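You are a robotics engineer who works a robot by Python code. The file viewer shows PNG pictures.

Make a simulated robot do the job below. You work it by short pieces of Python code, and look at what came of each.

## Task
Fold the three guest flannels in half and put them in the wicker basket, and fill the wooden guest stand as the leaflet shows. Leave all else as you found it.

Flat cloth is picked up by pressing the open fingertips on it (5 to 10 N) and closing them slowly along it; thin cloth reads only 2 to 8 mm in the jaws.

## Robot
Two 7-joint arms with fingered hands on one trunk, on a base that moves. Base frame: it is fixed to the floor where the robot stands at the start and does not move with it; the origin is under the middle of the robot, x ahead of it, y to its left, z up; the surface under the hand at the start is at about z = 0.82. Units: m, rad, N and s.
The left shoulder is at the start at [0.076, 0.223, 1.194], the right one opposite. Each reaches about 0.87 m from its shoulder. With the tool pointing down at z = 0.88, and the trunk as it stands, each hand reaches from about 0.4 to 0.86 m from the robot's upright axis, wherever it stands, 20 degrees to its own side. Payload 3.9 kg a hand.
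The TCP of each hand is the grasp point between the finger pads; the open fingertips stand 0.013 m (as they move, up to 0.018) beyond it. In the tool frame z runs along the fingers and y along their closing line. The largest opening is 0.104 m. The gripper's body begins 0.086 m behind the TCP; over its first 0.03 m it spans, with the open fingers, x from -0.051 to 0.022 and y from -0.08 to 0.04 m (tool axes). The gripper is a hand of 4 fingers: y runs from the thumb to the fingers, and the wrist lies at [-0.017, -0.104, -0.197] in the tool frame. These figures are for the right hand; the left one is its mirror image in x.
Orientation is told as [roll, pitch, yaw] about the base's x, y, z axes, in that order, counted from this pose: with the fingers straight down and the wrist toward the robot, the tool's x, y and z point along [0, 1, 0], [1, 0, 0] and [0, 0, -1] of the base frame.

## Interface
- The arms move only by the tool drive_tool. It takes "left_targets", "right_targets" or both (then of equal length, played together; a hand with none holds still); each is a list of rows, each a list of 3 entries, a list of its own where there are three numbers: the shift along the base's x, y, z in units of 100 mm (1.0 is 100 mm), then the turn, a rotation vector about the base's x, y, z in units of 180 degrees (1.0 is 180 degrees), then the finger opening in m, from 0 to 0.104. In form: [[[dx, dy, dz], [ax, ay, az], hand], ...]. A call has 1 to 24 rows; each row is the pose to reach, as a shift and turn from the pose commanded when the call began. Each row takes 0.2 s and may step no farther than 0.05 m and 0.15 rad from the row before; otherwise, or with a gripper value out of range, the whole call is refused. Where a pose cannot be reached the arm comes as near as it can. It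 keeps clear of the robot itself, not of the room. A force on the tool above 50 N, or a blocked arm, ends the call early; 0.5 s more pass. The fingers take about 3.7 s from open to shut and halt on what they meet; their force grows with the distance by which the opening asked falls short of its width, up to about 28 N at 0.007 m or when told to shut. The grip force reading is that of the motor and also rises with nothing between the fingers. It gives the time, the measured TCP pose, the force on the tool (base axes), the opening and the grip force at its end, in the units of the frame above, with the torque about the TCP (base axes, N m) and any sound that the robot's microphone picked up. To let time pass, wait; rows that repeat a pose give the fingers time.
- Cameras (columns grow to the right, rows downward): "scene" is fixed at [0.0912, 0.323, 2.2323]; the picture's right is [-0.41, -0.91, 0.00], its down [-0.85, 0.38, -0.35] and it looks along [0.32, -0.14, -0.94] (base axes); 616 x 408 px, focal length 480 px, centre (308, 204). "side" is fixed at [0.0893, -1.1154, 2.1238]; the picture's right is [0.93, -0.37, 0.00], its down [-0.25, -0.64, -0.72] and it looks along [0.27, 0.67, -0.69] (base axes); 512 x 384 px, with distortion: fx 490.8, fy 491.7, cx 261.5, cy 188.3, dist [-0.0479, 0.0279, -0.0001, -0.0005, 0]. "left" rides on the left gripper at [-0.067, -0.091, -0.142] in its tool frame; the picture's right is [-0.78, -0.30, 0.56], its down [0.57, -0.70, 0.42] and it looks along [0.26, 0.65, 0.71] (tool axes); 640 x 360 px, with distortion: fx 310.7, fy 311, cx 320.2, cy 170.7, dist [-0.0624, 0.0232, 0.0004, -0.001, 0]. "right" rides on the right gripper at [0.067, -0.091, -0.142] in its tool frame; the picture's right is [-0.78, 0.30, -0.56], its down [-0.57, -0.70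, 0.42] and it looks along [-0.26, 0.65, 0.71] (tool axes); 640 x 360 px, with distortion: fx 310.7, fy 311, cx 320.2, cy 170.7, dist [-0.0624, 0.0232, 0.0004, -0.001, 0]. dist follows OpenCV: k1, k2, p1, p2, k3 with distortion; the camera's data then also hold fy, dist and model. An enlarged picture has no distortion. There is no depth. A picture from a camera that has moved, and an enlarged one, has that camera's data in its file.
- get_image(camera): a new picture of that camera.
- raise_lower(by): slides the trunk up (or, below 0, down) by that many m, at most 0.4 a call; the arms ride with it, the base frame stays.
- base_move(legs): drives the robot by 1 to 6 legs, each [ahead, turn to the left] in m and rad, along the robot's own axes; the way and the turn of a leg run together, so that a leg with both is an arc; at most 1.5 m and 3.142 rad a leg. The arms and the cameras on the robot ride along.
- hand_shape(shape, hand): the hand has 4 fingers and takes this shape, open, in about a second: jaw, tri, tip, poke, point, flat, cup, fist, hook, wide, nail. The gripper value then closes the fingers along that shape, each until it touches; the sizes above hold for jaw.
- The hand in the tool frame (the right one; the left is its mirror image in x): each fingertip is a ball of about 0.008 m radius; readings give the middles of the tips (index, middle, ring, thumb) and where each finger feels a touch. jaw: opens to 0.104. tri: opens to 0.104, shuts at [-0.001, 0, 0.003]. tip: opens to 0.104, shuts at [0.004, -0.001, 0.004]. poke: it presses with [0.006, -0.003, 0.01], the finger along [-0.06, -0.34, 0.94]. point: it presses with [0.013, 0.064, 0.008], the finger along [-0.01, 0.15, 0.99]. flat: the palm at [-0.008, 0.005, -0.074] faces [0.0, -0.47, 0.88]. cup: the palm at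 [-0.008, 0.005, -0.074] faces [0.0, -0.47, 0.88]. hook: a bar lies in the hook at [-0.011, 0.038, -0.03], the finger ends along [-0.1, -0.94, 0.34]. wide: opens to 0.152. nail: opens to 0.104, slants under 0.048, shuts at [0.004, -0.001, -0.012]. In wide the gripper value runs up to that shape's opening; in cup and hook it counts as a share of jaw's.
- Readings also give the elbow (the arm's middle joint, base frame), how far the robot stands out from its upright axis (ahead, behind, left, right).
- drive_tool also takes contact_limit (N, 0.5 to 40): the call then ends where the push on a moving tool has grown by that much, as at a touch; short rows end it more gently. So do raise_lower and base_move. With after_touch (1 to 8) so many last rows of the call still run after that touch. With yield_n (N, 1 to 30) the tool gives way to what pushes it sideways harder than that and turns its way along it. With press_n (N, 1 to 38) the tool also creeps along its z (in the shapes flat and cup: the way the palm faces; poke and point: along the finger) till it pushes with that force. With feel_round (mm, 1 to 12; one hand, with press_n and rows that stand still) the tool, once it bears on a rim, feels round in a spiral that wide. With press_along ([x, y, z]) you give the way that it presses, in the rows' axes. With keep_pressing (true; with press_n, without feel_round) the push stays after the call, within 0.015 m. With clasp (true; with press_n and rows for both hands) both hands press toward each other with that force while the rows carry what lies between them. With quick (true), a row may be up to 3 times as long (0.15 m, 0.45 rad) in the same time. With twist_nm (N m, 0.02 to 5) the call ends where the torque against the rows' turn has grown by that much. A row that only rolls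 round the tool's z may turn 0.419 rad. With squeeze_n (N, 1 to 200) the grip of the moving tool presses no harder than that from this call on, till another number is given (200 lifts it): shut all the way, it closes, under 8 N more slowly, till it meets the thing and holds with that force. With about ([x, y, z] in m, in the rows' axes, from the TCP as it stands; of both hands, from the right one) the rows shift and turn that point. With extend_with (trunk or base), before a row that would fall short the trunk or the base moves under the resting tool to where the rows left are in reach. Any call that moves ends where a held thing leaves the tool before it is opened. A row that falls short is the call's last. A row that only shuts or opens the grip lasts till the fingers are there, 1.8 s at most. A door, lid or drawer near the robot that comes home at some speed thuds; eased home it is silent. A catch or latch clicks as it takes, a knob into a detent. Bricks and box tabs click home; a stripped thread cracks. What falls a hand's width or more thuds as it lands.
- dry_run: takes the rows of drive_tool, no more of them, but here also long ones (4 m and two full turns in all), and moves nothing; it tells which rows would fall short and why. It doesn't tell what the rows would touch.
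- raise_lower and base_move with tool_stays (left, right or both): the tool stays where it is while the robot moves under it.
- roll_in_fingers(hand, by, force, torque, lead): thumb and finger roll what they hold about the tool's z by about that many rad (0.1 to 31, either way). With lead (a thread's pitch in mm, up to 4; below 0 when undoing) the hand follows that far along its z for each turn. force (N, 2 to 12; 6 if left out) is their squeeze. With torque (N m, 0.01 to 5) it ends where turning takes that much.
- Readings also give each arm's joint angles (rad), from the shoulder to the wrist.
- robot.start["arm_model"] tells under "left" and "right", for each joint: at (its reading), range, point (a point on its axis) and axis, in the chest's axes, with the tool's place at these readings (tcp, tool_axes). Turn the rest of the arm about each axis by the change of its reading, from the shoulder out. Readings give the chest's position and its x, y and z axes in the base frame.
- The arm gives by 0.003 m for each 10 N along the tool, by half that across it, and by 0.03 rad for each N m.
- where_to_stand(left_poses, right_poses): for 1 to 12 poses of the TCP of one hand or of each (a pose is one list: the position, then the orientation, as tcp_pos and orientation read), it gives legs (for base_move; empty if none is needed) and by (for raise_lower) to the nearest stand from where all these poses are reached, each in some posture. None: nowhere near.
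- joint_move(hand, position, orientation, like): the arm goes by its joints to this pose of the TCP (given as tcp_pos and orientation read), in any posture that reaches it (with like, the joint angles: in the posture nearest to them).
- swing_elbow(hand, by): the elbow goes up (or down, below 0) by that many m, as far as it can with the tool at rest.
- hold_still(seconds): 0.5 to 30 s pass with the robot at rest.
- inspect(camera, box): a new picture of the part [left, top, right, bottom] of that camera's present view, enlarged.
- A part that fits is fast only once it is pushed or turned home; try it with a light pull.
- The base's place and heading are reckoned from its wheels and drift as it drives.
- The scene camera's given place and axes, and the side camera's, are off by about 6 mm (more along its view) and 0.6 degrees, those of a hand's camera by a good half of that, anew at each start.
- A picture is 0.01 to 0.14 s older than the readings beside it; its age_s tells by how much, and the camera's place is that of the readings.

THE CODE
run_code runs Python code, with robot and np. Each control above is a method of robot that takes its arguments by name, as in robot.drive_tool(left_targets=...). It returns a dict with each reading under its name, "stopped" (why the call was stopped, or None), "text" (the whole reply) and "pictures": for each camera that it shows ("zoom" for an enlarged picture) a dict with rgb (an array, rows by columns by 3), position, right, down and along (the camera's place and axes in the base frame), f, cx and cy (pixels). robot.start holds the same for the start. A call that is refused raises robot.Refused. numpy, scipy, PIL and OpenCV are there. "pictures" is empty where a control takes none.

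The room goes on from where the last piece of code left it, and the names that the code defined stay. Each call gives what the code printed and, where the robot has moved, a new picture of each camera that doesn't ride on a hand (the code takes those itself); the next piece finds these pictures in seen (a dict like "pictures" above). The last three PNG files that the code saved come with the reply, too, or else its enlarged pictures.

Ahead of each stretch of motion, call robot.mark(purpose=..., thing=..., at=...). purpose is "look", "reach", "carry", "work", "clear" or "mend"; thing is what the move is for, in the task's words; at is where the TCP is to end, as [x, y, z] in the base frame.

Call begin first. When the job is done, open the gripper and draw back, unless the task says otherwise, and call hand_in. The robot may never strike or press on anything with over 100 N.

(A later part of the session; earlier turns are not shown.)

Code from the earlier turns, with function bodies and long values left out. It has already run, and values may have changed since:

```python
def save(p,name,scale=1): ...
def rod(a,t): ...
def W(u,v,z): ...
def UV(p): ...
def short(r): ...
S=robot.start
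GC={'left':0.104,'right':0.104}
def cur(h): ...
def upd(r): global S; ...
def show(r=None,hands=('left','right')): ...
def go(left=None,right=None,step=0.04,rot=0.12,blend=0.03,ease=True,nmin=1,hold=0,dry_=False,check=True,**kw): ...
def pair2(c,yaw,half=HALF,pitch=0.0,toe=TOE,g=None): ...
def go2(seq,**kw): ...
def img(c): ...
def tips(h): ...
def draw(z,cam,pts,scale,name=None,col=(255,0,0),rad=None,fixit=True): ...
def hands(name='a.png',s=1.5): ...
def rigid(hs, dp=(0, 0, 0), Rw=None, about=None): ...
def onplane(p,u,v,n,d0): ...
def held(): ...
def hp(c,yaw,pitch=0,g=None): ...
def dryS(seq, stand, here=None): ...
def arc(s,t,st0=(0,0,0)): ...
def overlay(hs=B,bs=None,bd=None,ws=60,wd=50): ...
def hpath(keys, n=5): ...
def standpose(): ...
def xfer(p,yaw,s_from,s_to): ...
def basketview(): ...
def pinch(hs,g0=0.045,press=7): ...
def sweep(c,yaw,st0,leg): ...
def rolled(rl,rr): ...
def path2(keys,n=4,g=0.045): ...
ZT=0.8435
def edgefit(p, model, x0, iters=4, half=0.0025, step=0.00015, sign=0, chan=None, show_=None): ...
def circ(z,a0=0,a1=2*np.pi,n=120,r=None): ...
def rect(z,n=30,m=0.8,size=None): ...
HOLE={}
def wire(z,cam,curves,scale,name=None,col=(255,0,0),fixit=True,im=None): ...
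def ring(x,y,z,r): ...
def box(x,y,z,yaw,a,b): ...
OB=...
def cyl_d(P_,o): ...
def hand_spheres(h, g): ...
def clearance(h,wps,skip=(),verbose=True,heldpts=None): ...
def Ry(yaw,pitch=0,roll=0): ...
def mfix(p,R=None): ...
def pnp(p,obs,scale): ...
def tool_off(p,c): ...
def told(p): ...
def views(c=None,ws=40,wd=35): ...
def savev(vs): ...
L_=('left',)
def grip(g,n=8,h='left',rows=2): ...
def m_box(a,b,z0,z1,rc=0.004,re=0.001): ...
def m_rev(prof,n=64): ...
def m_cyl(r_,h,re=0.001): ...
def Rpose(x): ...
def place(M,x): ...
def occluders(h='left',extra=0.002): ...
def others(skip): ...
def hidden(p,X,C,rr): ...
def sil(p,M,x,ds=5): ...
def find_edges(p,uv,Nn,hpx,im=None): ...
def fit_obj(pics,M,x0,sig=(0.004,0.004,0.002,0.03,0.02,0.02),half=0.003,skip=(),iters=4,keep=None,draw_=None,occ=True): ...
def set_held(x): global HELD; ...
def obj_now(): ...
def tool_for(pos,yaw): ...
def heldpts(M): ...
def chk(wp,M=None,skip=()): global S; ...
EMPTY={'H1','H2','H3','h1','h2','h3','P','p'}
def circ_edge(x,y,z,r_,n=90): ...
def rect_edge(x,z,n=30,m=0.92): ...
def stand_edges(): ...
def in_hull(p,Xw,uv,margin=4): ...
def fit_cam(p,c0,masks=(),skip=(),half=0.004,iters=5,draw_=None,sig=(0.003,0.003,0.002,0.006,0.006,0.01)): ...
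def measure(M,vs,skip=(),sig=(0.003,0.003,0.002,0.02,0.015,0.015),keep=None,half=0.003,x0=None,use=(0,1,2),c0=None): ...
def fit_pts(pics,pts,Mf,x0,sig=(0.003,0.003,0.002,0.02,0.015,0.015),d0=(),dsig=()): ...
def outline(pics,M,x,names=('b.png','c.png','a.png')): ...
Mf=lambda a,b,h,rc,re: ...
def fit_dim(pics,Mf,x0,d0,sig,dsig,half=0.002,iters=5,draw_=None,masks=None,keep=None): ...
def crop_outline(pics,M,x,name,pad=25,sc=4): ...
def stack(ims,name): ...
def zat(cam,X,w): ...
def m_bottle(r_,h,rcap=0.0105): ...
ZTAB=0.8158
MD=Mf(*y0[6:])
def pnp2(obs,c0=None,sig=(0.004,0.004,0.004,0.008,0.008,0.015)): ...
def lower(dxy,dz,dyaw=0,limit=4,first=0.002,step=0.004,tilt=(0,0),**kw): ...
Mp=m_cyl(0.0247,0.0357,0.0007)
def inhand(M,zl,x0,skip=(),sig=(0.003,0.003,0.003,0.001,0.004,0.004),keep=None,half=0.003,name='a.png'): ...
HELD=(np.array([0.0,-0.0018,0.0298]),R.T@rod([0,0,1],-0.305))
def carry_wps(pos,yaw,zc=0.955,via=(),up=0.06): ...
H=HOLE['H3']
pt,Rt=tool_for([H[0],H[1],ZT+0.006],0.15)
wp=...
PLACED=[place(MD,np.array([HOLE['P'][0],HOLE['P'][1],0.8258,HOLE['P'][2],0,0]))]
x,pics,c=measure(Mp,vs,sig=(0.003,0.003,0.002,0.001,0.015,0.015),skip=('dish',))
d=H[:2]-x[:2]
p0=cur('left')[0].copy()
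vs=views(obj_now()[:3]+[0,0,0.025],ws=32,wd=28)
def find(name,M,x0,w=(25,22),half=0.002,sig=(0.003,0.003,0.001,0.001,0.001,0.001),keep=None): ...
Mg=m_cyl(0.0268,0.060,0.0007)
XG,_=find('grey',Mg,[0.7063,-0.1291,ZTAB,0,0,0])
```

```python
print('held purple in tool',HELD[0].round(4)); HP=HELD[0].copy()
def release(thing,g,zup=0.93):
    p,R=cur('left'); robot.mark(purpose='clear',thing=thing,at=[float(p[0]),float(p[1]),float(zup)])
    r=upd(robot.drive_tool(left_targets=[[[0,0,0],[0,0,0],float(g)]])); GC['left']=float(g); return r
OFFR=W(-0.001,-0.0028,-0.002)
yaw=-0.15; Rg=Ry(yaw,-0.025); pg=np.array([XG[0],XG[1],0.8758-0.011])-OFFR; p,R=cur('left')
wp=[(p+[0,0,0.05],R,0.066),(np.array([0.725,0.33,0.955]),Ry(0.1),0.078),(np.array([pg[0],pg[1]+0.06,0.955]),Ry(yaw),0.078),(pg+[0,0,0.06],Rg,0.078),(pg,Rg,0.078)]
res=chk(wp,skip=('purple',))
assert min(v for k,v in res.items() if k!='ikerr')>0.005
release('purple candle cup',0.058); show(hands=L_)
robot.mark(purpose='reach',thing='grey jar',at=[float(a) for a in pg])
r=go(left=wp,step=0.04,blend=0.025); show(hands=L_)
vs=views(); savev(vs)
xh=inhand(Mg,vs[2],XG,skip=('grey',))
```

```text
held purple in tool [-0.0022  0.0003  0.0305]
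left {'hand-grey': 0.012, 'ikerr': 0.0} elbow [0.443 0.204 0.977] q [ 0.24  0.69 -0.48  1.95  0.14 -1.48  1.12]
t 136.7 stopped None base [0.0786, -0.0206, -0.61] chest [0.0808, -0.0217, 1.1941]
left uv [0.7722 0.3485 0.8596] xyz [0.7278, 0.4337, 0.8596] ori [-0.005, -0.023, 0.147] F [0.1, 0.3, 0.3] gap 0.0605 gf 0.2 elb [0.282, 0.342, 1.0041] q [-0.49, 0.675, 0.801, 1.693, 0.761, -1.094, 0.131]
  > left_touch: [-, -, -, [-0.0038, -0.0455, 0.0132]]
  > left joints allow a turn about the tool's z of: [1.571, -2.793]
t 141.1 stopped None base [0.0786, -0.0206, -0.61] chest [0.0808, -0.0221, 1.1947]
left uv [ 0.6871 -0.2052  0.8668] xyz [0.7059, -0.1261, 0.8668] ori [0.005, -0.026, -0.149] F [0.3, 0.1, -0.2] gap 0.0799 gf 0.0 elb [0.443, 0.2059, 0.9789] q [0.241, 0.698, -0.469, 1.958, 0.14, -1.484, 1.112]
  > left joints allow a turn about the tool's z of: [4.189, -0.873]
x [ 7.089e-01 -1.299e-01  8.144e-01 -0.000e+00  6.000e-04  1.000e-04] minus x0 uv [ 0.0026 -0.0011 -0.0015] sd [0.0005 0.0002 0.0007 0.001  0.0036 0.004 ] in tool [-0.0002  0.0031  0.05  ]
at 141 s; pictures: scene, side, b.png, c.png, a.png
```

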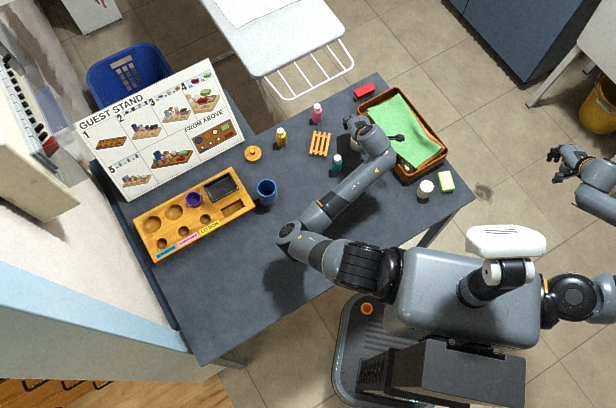

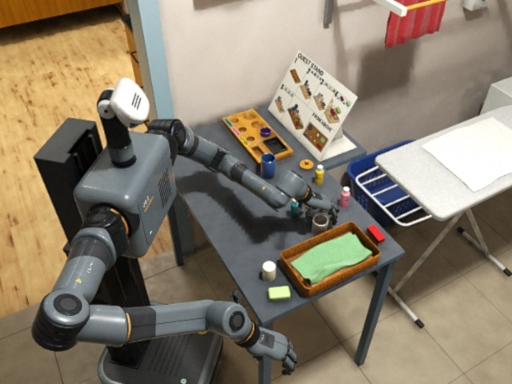

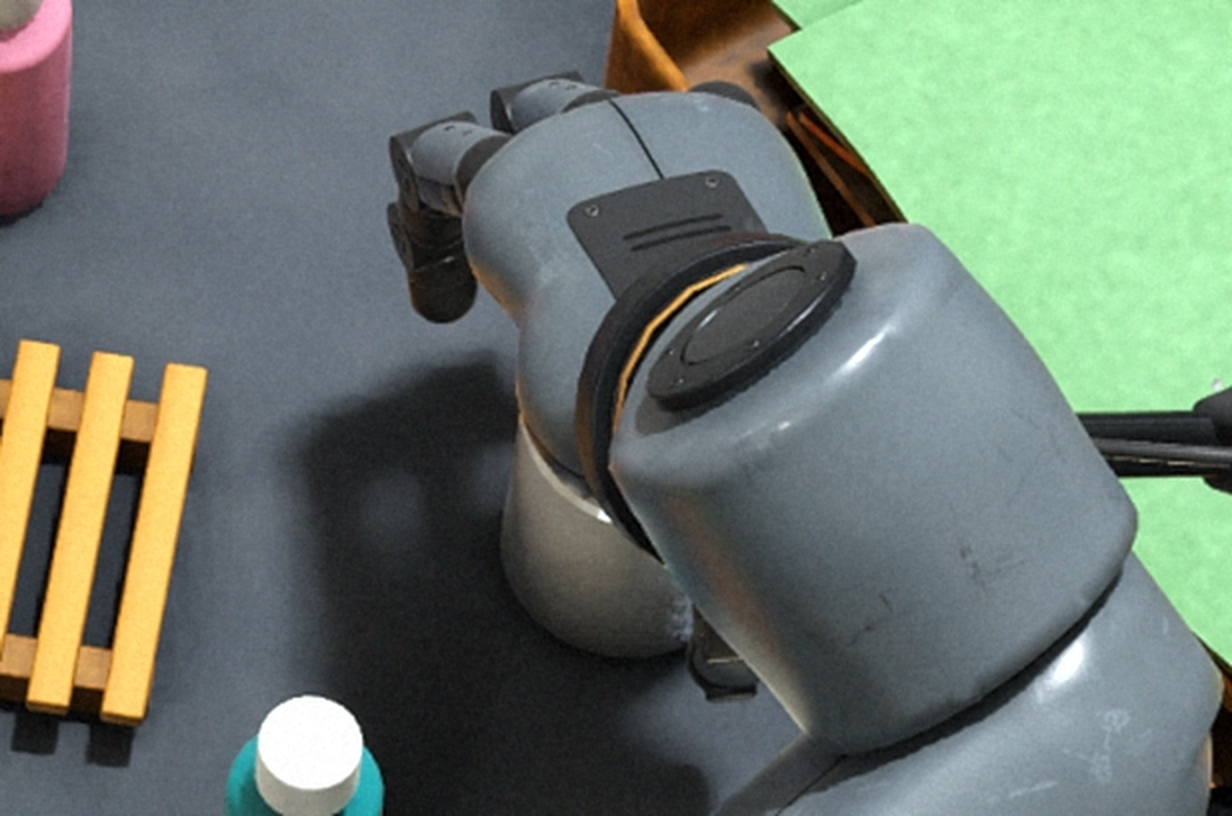

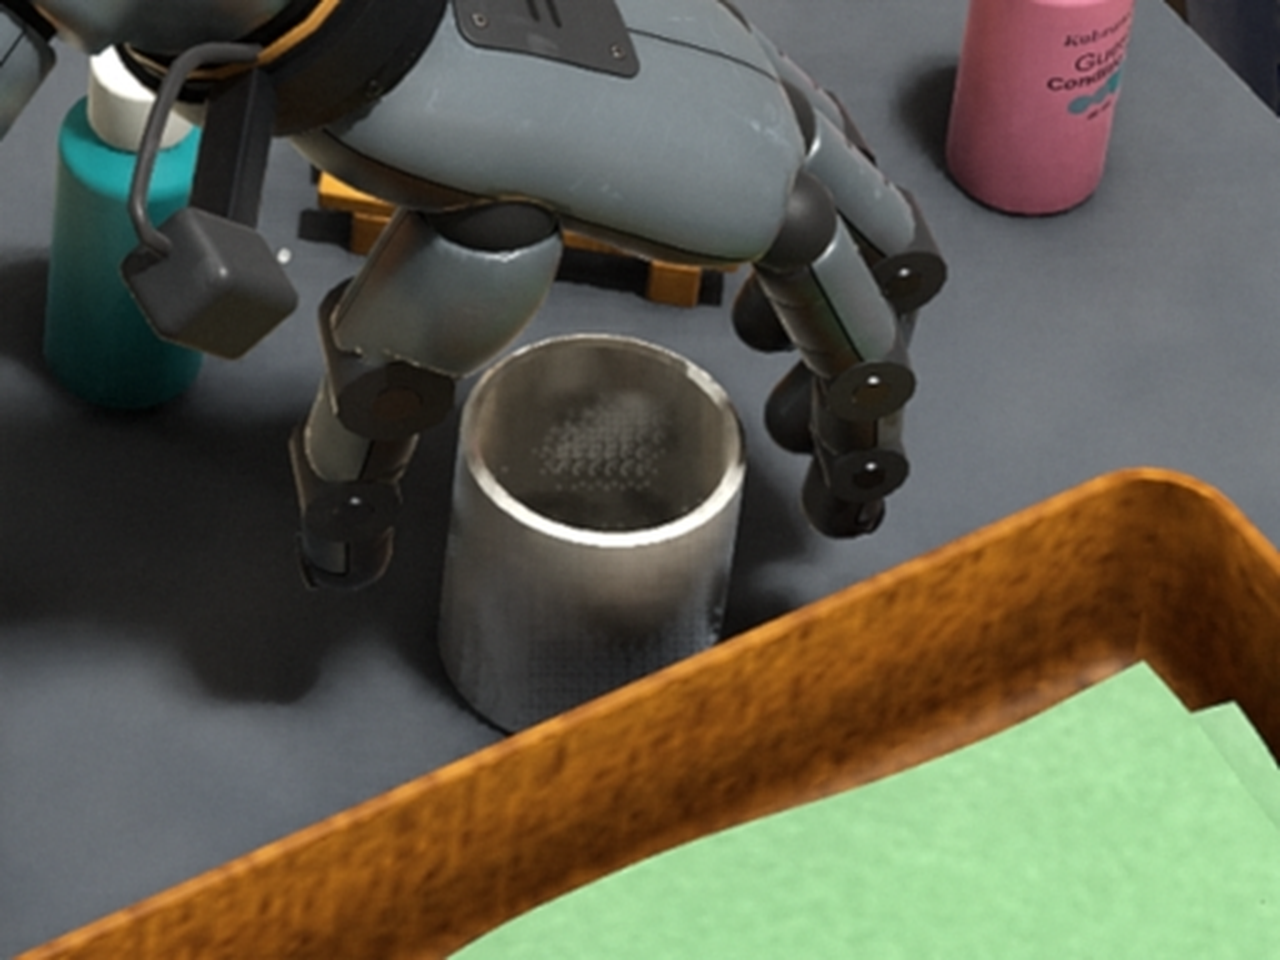

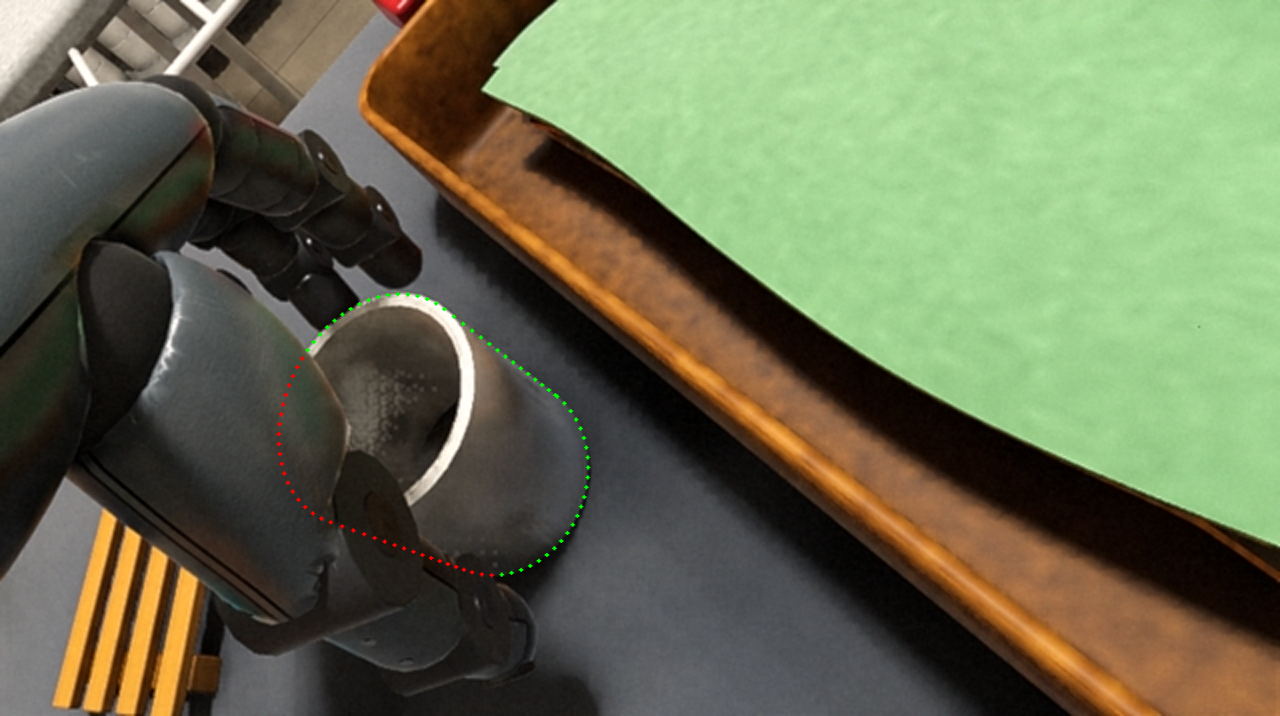

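```python
def touching():
    t=S.get('left_touch'); 
    for l in S['text'].split('\n'):
        if l.startswith('left_touch'): return l.count('[')-1
    return 0
r=grip(0.041,8); show(hands=L_); print(S['left_fingertips'],touching())
assert touching()>=3 and S['left_gripper_force']>5
p,R=cur('left'); HELD=(np.array([-0.0022,0.0008,0.0497]),R.T@rod([0,0,1],yaw)); print(obj_now().round(4))
del OB['grey']
H=HOLE['H2']; pt,Rt=tool_for([H[0],H[1],ZT+0.007],0.22); print(pt)
wp=[(p+[0,0,0.09],R),(np.array([0.71,-0.07,0.985]),Ry(-0.1,-0.025)),(np.array([0.72,0.40,0.98]),Ry(0.18,-0.025)),(pt+[0,0,0.05],Rt),(pt,Rt)]
res=chk(wp,Mg); assert min(v for k,v in res.items() if k!='ikerr')>0.008
robot.mark(purpose='carry',thing='grey jar',at=[float(pt[0]),float(pt[1]),float(pt[2]-0.024)])
r=go(left=wp,step=0.04,blend=0.025); show(hands=L_); print(S['left_fingertips'])
vs=views(obj_now()[:3]+[0,0,0.02],ws=32,wd=28)
x,pics,c=measure(Mg,vs,sig=(0.003,0.003,0.002,0.001,0.015,0.015),skip=('dish',))
print('to hole uv',UV(np.r_[H[:2]-x[:2],0]))
```

```text
t 142.8 stopped None base [0.0786, -0.0206, -0.61] chest [0.0809, -0.0221, 1.1947]
left uv [ 0.6872 -0.2053  0.8665] xyz [0.706, -0.1262, 0.8665] ori [0.005, -0.026, -0.149] F [0.2, -0.1, -0.6] gap 0.0445 gf 7.9 elb [0.443, 0.2059, 0.9789] q [0.239, 0.698, -0.469, 1.958, 0.14, -1.484, 1.112]
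  > left_touch: [[-0.0066, 0.0234, 0.0046], [0.0099, 0.0233, 0.0039], -, [-0.0006, -0.0284, 0.0028]]
  > left joints allow a turn about the tool's z of: [4.189, -0.873]
[[-0.0092, 0.028, 0.0032], [0.0112, 0.0306, 0.0037], [0.0313, 0.0225, 0.0002], [0.0006, -0.0344, 0.0027]] 3
[ 0.7064 -0.1316  0.8143 -0.15   -0.      0.    ]
[0.71711704 0.50423241 0.90267278]
left {'held-blue': 0.03, 'held-purple': 0.02, 'ikerr': 0.0} elbow [0.294 0.35  1.016] q [-0.47  0.73  0.96  1.6   0.8  -1.18  0.04]
t 147.6 stopped None base [0.0786, -0.0206, -0.61] chest [0.0811, -0.0219, 1.194]
left uv [0.7702 0.4197 0.9023] xyz [0.7177, 0.5042, 0.9023] ori [0.0, -0.021, 0.223] F [0.4, 0.1, -1.0] gap 0.0445 gf 8.1 elb [0.299, 0.349, 1.0152] q [-0.454, 0.733, 0.979, 1.578, 0.803, -1.201, 0.024]
  > left_touch: [[-0.0073, 0.0229, 0.0043], [0.0097, 0.0239, 0.004], -, [-0.0003, -0.0284, 0.0023]]
  > left joints allow a turn about the tool's z of: [1.222, -2.443]
[[-0.0092, 0.028, 0.0032], [0.0112, 0.0306, 0.0037], [0.0313, 0.0225, 0.0002], [0.0006, -0.0344, 0.0027]]
cam [ 0.3 -4.  -2.2] [-0.08 -0.07  0.51] (113, 0.12) tool off [-0.0007 -0.0034 -0.0023]
obj [ 0.717   0.4988  0.8509  0.2219 -0.0198 -0.0056] minus expected uv [-0.0017 -0.0003  0.0007] [ 0.     -0.0138 -0.0094] sd [0.0002 0.0003 0.0003 0.001  0.0086 0.0074]
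to hole uv [0.0013 0.0006 0.    ]
at 148 s; pictures: scene, side, b.png, c.png, a.png
```

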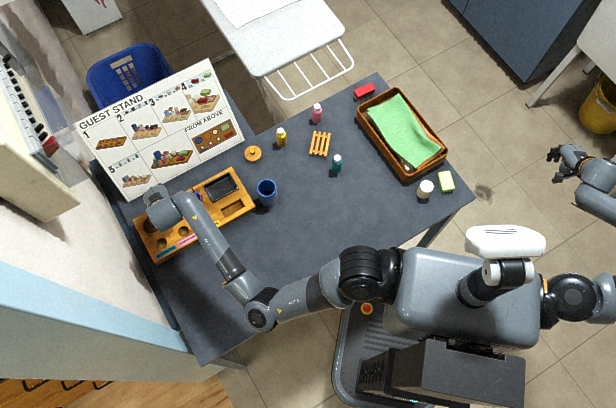

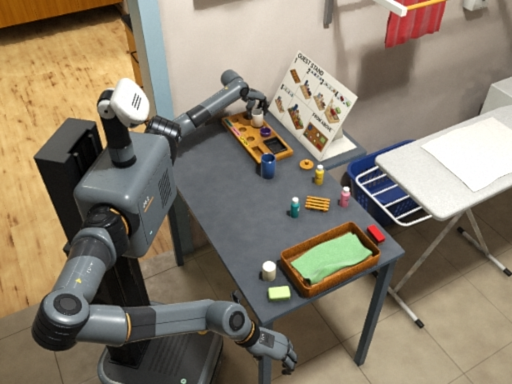

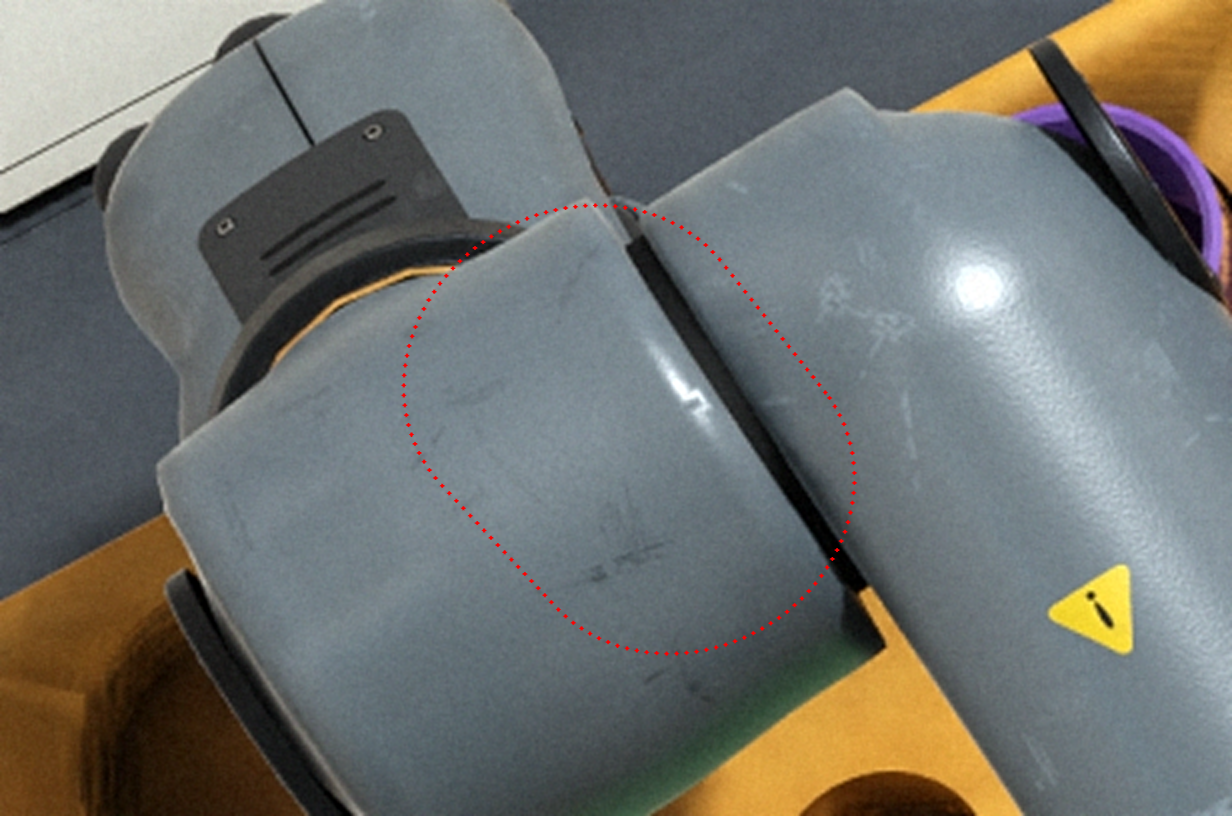

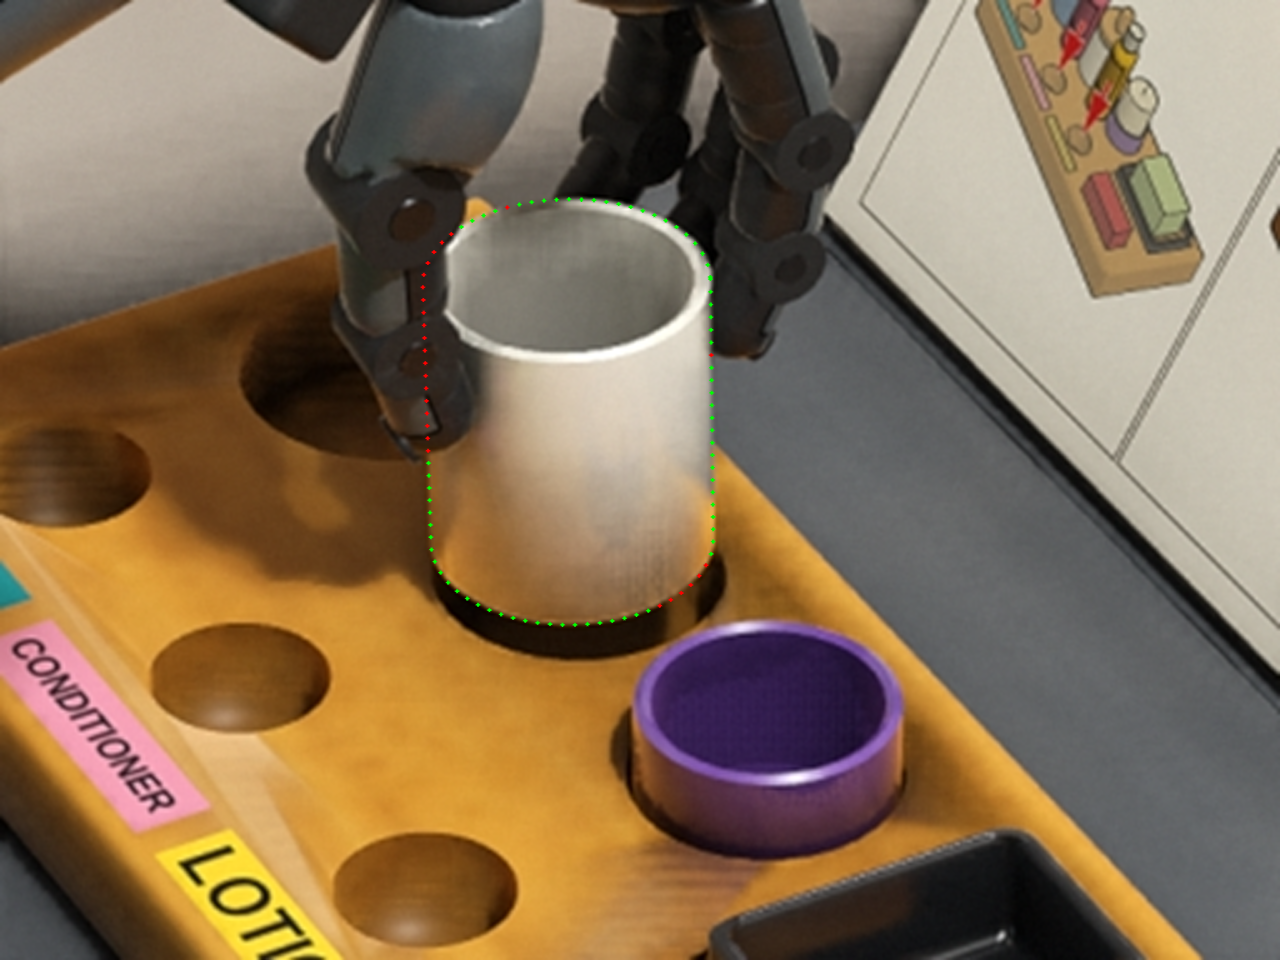

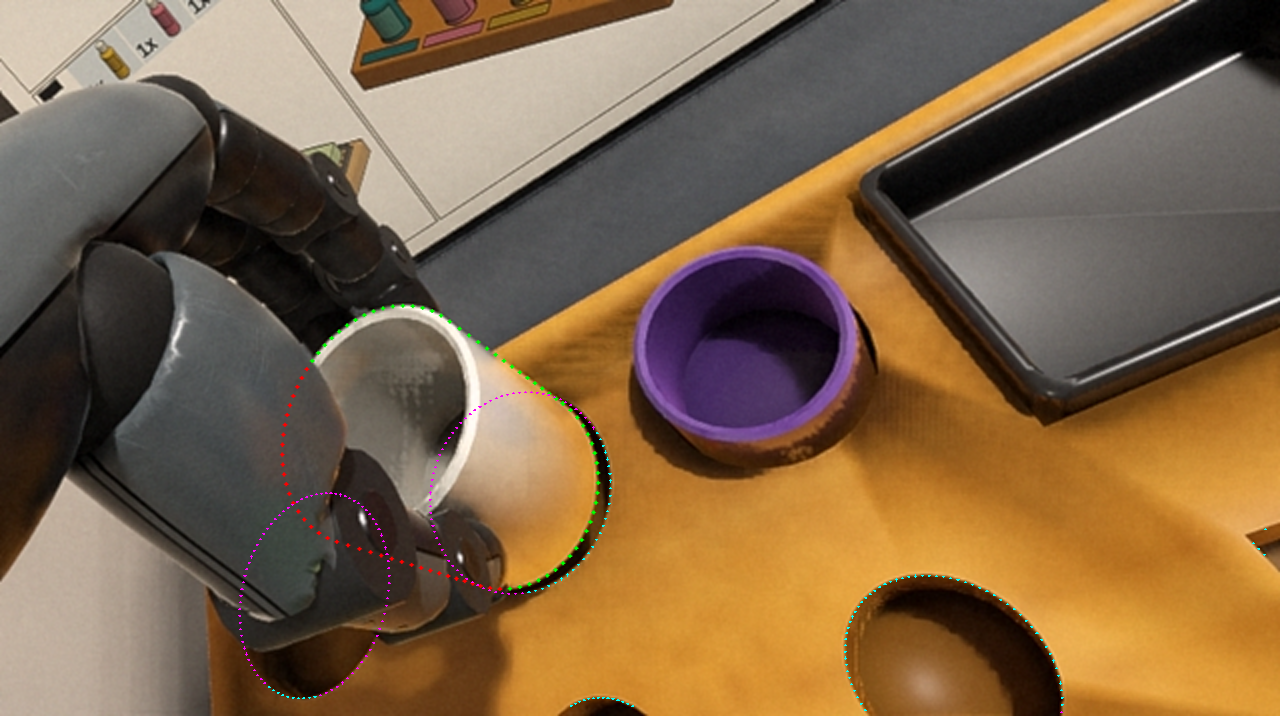

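```python
set_held(x); print(HELD[0].round(4))
d=(H[:2]-x[:2])*1.2; p0=cur('left')[0].copy()
r=lower(d,0.029,limit=4,first=0.003,step=0.004)
print('moved uv',UV(cur('left')[0]-p0),'obj',obj_now().round(4))
vs=views(obj_now()[:3]+[0,0,0.035],ws=32,wd=28); save(vs[2],'a.png',2)
Mb=m_cyl(0.0286,0.088,0.0007)
XB,_=find('blue',Mb,[0.6506,0.2115,ZTAB,0,0,0],w=(32,28))
```

```text
[-0.0023 -0.0009  0.0489]
went down 0.0272
t 149.9 stopped None base [0.0786, -0.0206, -0.61] chest [0.0809, -0.0223, 1.194]
left uv [0.772  0.4197 0.8751] xyz [0.7195, 0.5044, 0.8751] ori [0.002, -0.023, 0.223] F [1.1, -0.8, 1.6] gap 0.0445 gf 7.8 elb [0.2999, 0.3431, 1.0079] q [-0.436, 0.71, 0.944, 1.534, 0.784, -1.143, 0.002]
  > left_touch: [[-0.0068, 0.023, 0.004], [0.0101, 0.0237, 0.0036], -, [0.0019, -0.0279, 0.0029]]
  > left joints allow a turn about the tool's z of: [1.222, -2.443]
moved uv [ 0.0018 -0.     -0.0272] obj [ 0.7189  0.4991  0.8236  0.2219 -0.0174 -0.0071]
blue [ 6.507e-01  2.121e-01  8.160e-01 -0.000e+00  0.000e+00  7.000e-04] [0.0001 0.0001 0.0002 0.001  0.001  0.001 ]
at 150 s; pictures: scene, side, a.png, b.png, c.png
```

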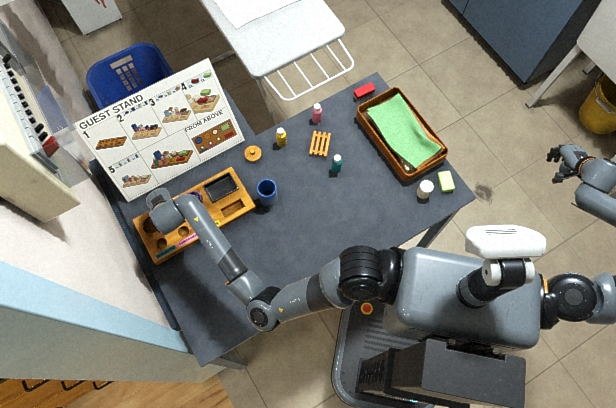

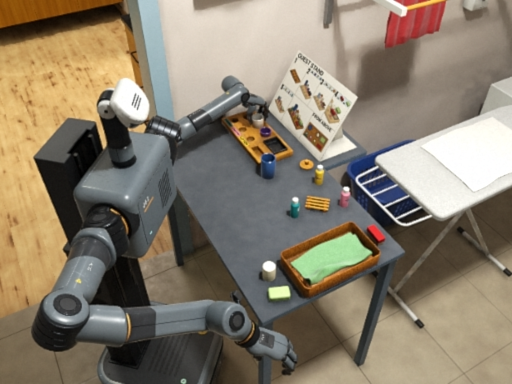

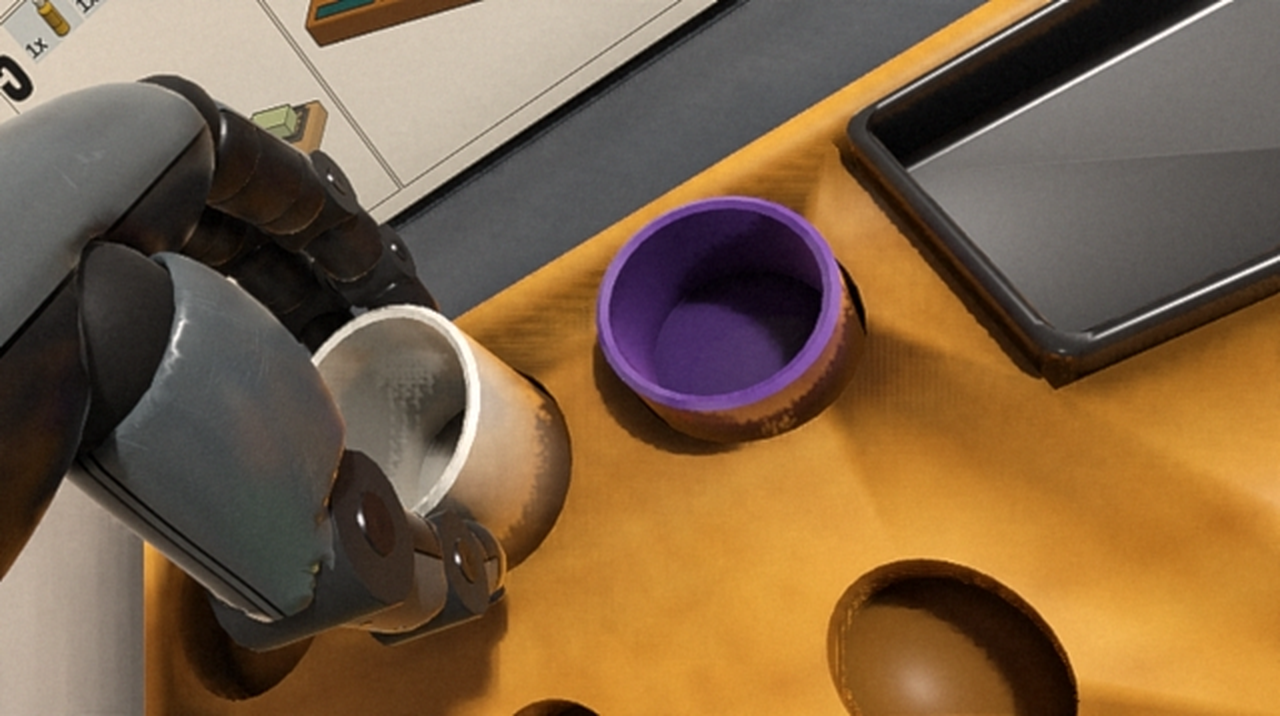

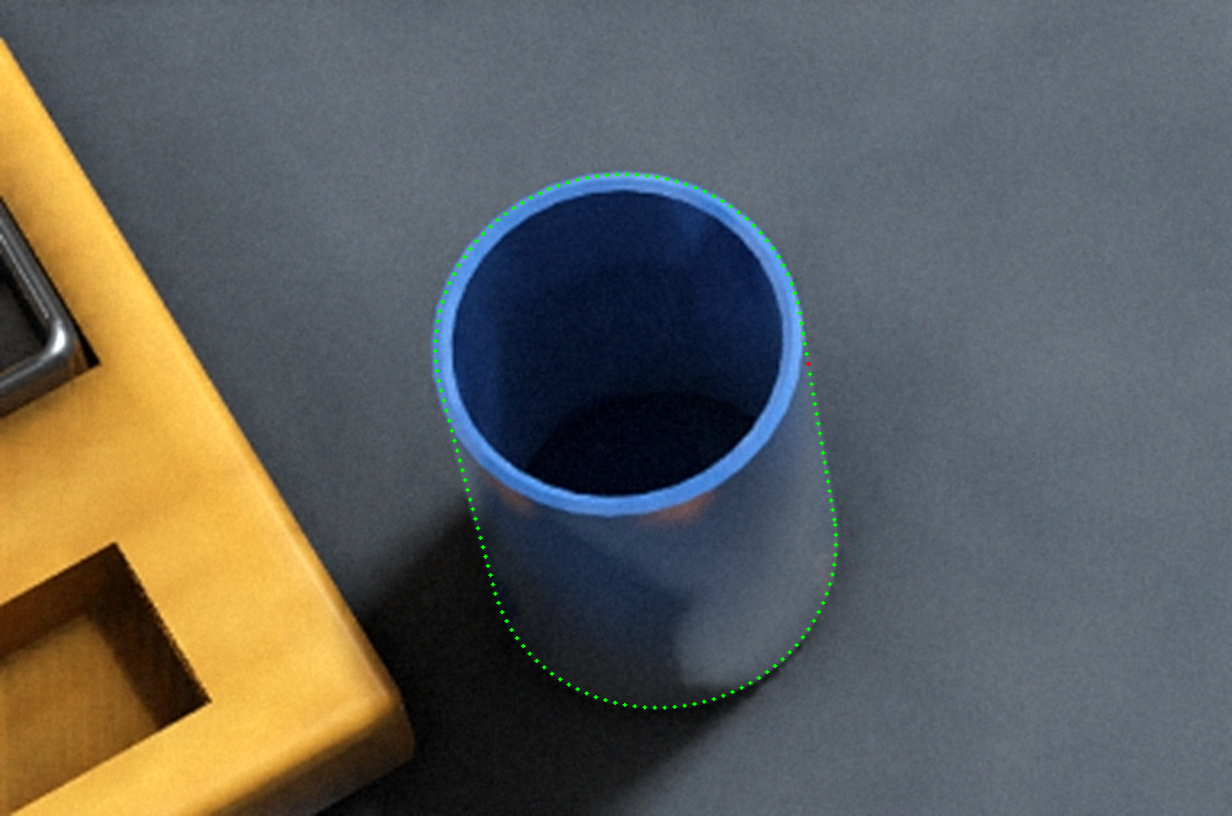

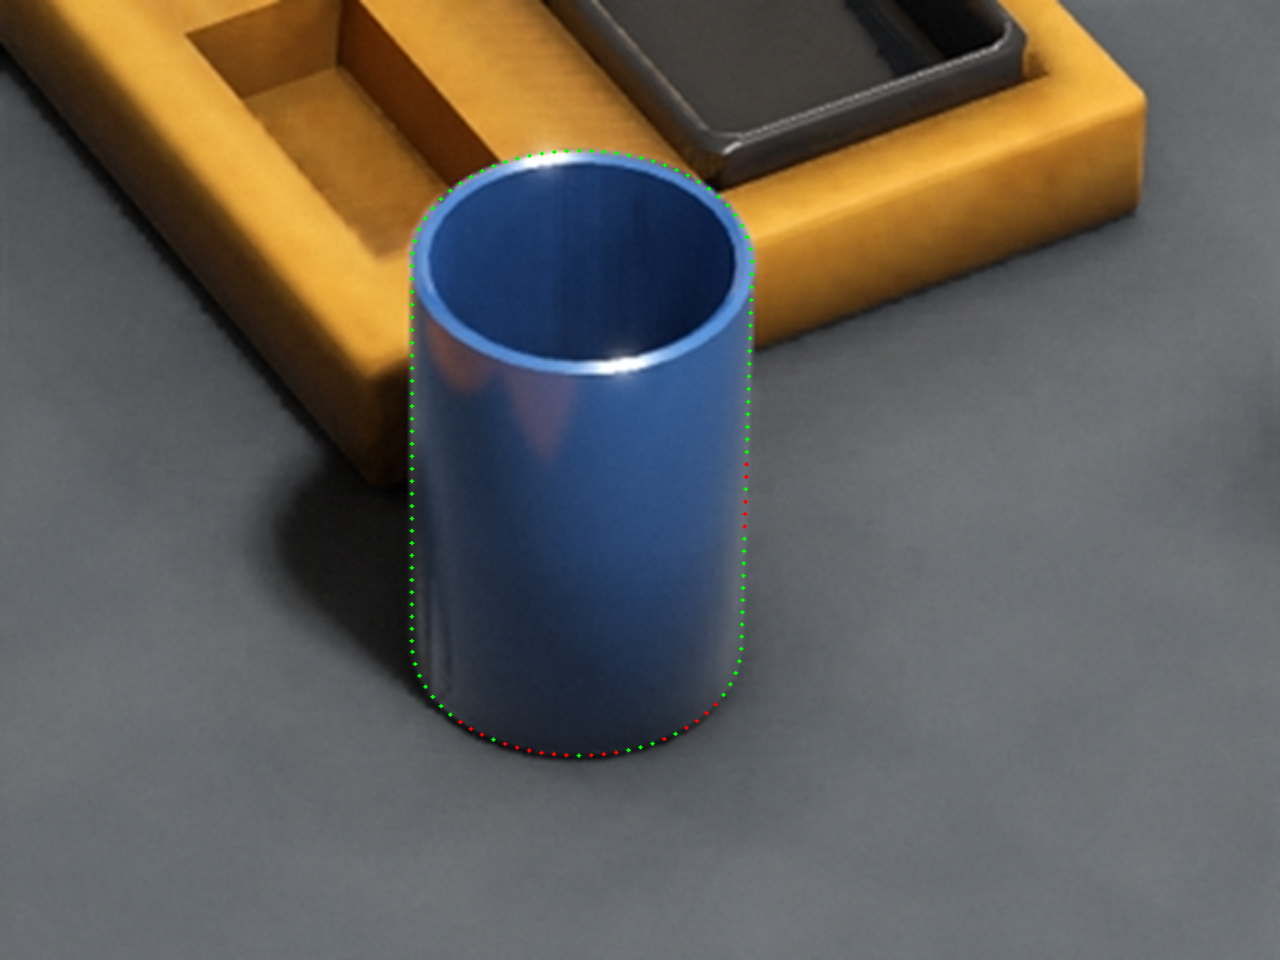

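```python
EMPTY.discard('H2'); OB['grey']=[HOLE['H2'][0],HOLE['H2'][1],0.027,0.886]; PLACED.append(place(Mg,np.r_[HOLE['H2'][:2],0.8245,0,0,0]))
yaw=0.1; Rg=Ry(yaw,-0.025); pg=told([XB[0],XB[1],0.9038-0.013]); p,R=cur('left')
wp=[(p+[0,0,0.055],R,0.07),(np.array([0.70,0.43,0.95]),Ry(0.18),0.082),(np.array([pg[0]+0.005,pg[1]+0.04,0.96]),Ry(yaw),0.082),(pg+[0,0,0.045],Rg,0.082),(pg,Rg,0.082)]
res=chk(wp,skip=('grey',))
assert min(v for k,v in res.items() if k!='ikerr')>0.005
release('grey jar',0.062); show(hands=L_)
robot.mark(purpose='reach',thing='blue tumbler',at=[float(a) for a in pg])
r=go(left=wp,step=0.04,blend=0.02); show(hands=L_)
vs=views(); savev(vs)
xh=inhand(Mb,vs[2],XB,skip=('blue',))
```

```text
left {'hand-blue': 0.011, 'ikerr': 0.0} elbow [0.222 0.3   0.967] q [-0.56  0.42  0.46  2.37  0.3  -1.36  0.56]
t 151.2 stopped None base [0.0786, -0.0206, -0.61] chest [0.081, -0.0221, 1.194]
left uv [0.7716 0.4202 0.8737] xyz [0.7191, 0.5049, 0.8737] ori [0.0, -0.021, 0.224] F [0.4, -0.1, -0.4] gap 0.0612 gf 0.1 elb [0.2999, 0.3431, 1.0079] q [-0.436, 0.709, 0.944, 1.534, 0.784, -1.141, 0.002]
  > left joints allow a turn about the tool's z of: [1.222, -2.443]
t 154.1 stopped None base [0.0786, -0.0206, -0.61] chest [0.0808, -0.0221, 1.1948]
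left uv [0.6724 0.1399 0.8936] xyz [0.6522, 0.2151, 0.8936] ori [0.002, -0.028, 0.101] F [0.5, 0.1, -0.2] gap 0.0813 gf 0.1 elb [0.223, 0.3012, 0.968] q [-0.559, 0.428, 0.466, 2.363, 0.312, -1.358, 0.552]
  > left joints allow a turn about the tool's z of: [4.014, -3.665]
x [ 0.65    0.2111  0.8173 -0.      0.0013  0.002 ] minus x0 uv [-0.0008 -0.0008  0.0013] sd [0.0005 0.0003 0.0008 0.001  0.0035 0.0038] in tool [-0.0008 -0.003   0.0738]
at 154 s; pictures: scene, side, b.png, c.png, a.png
```

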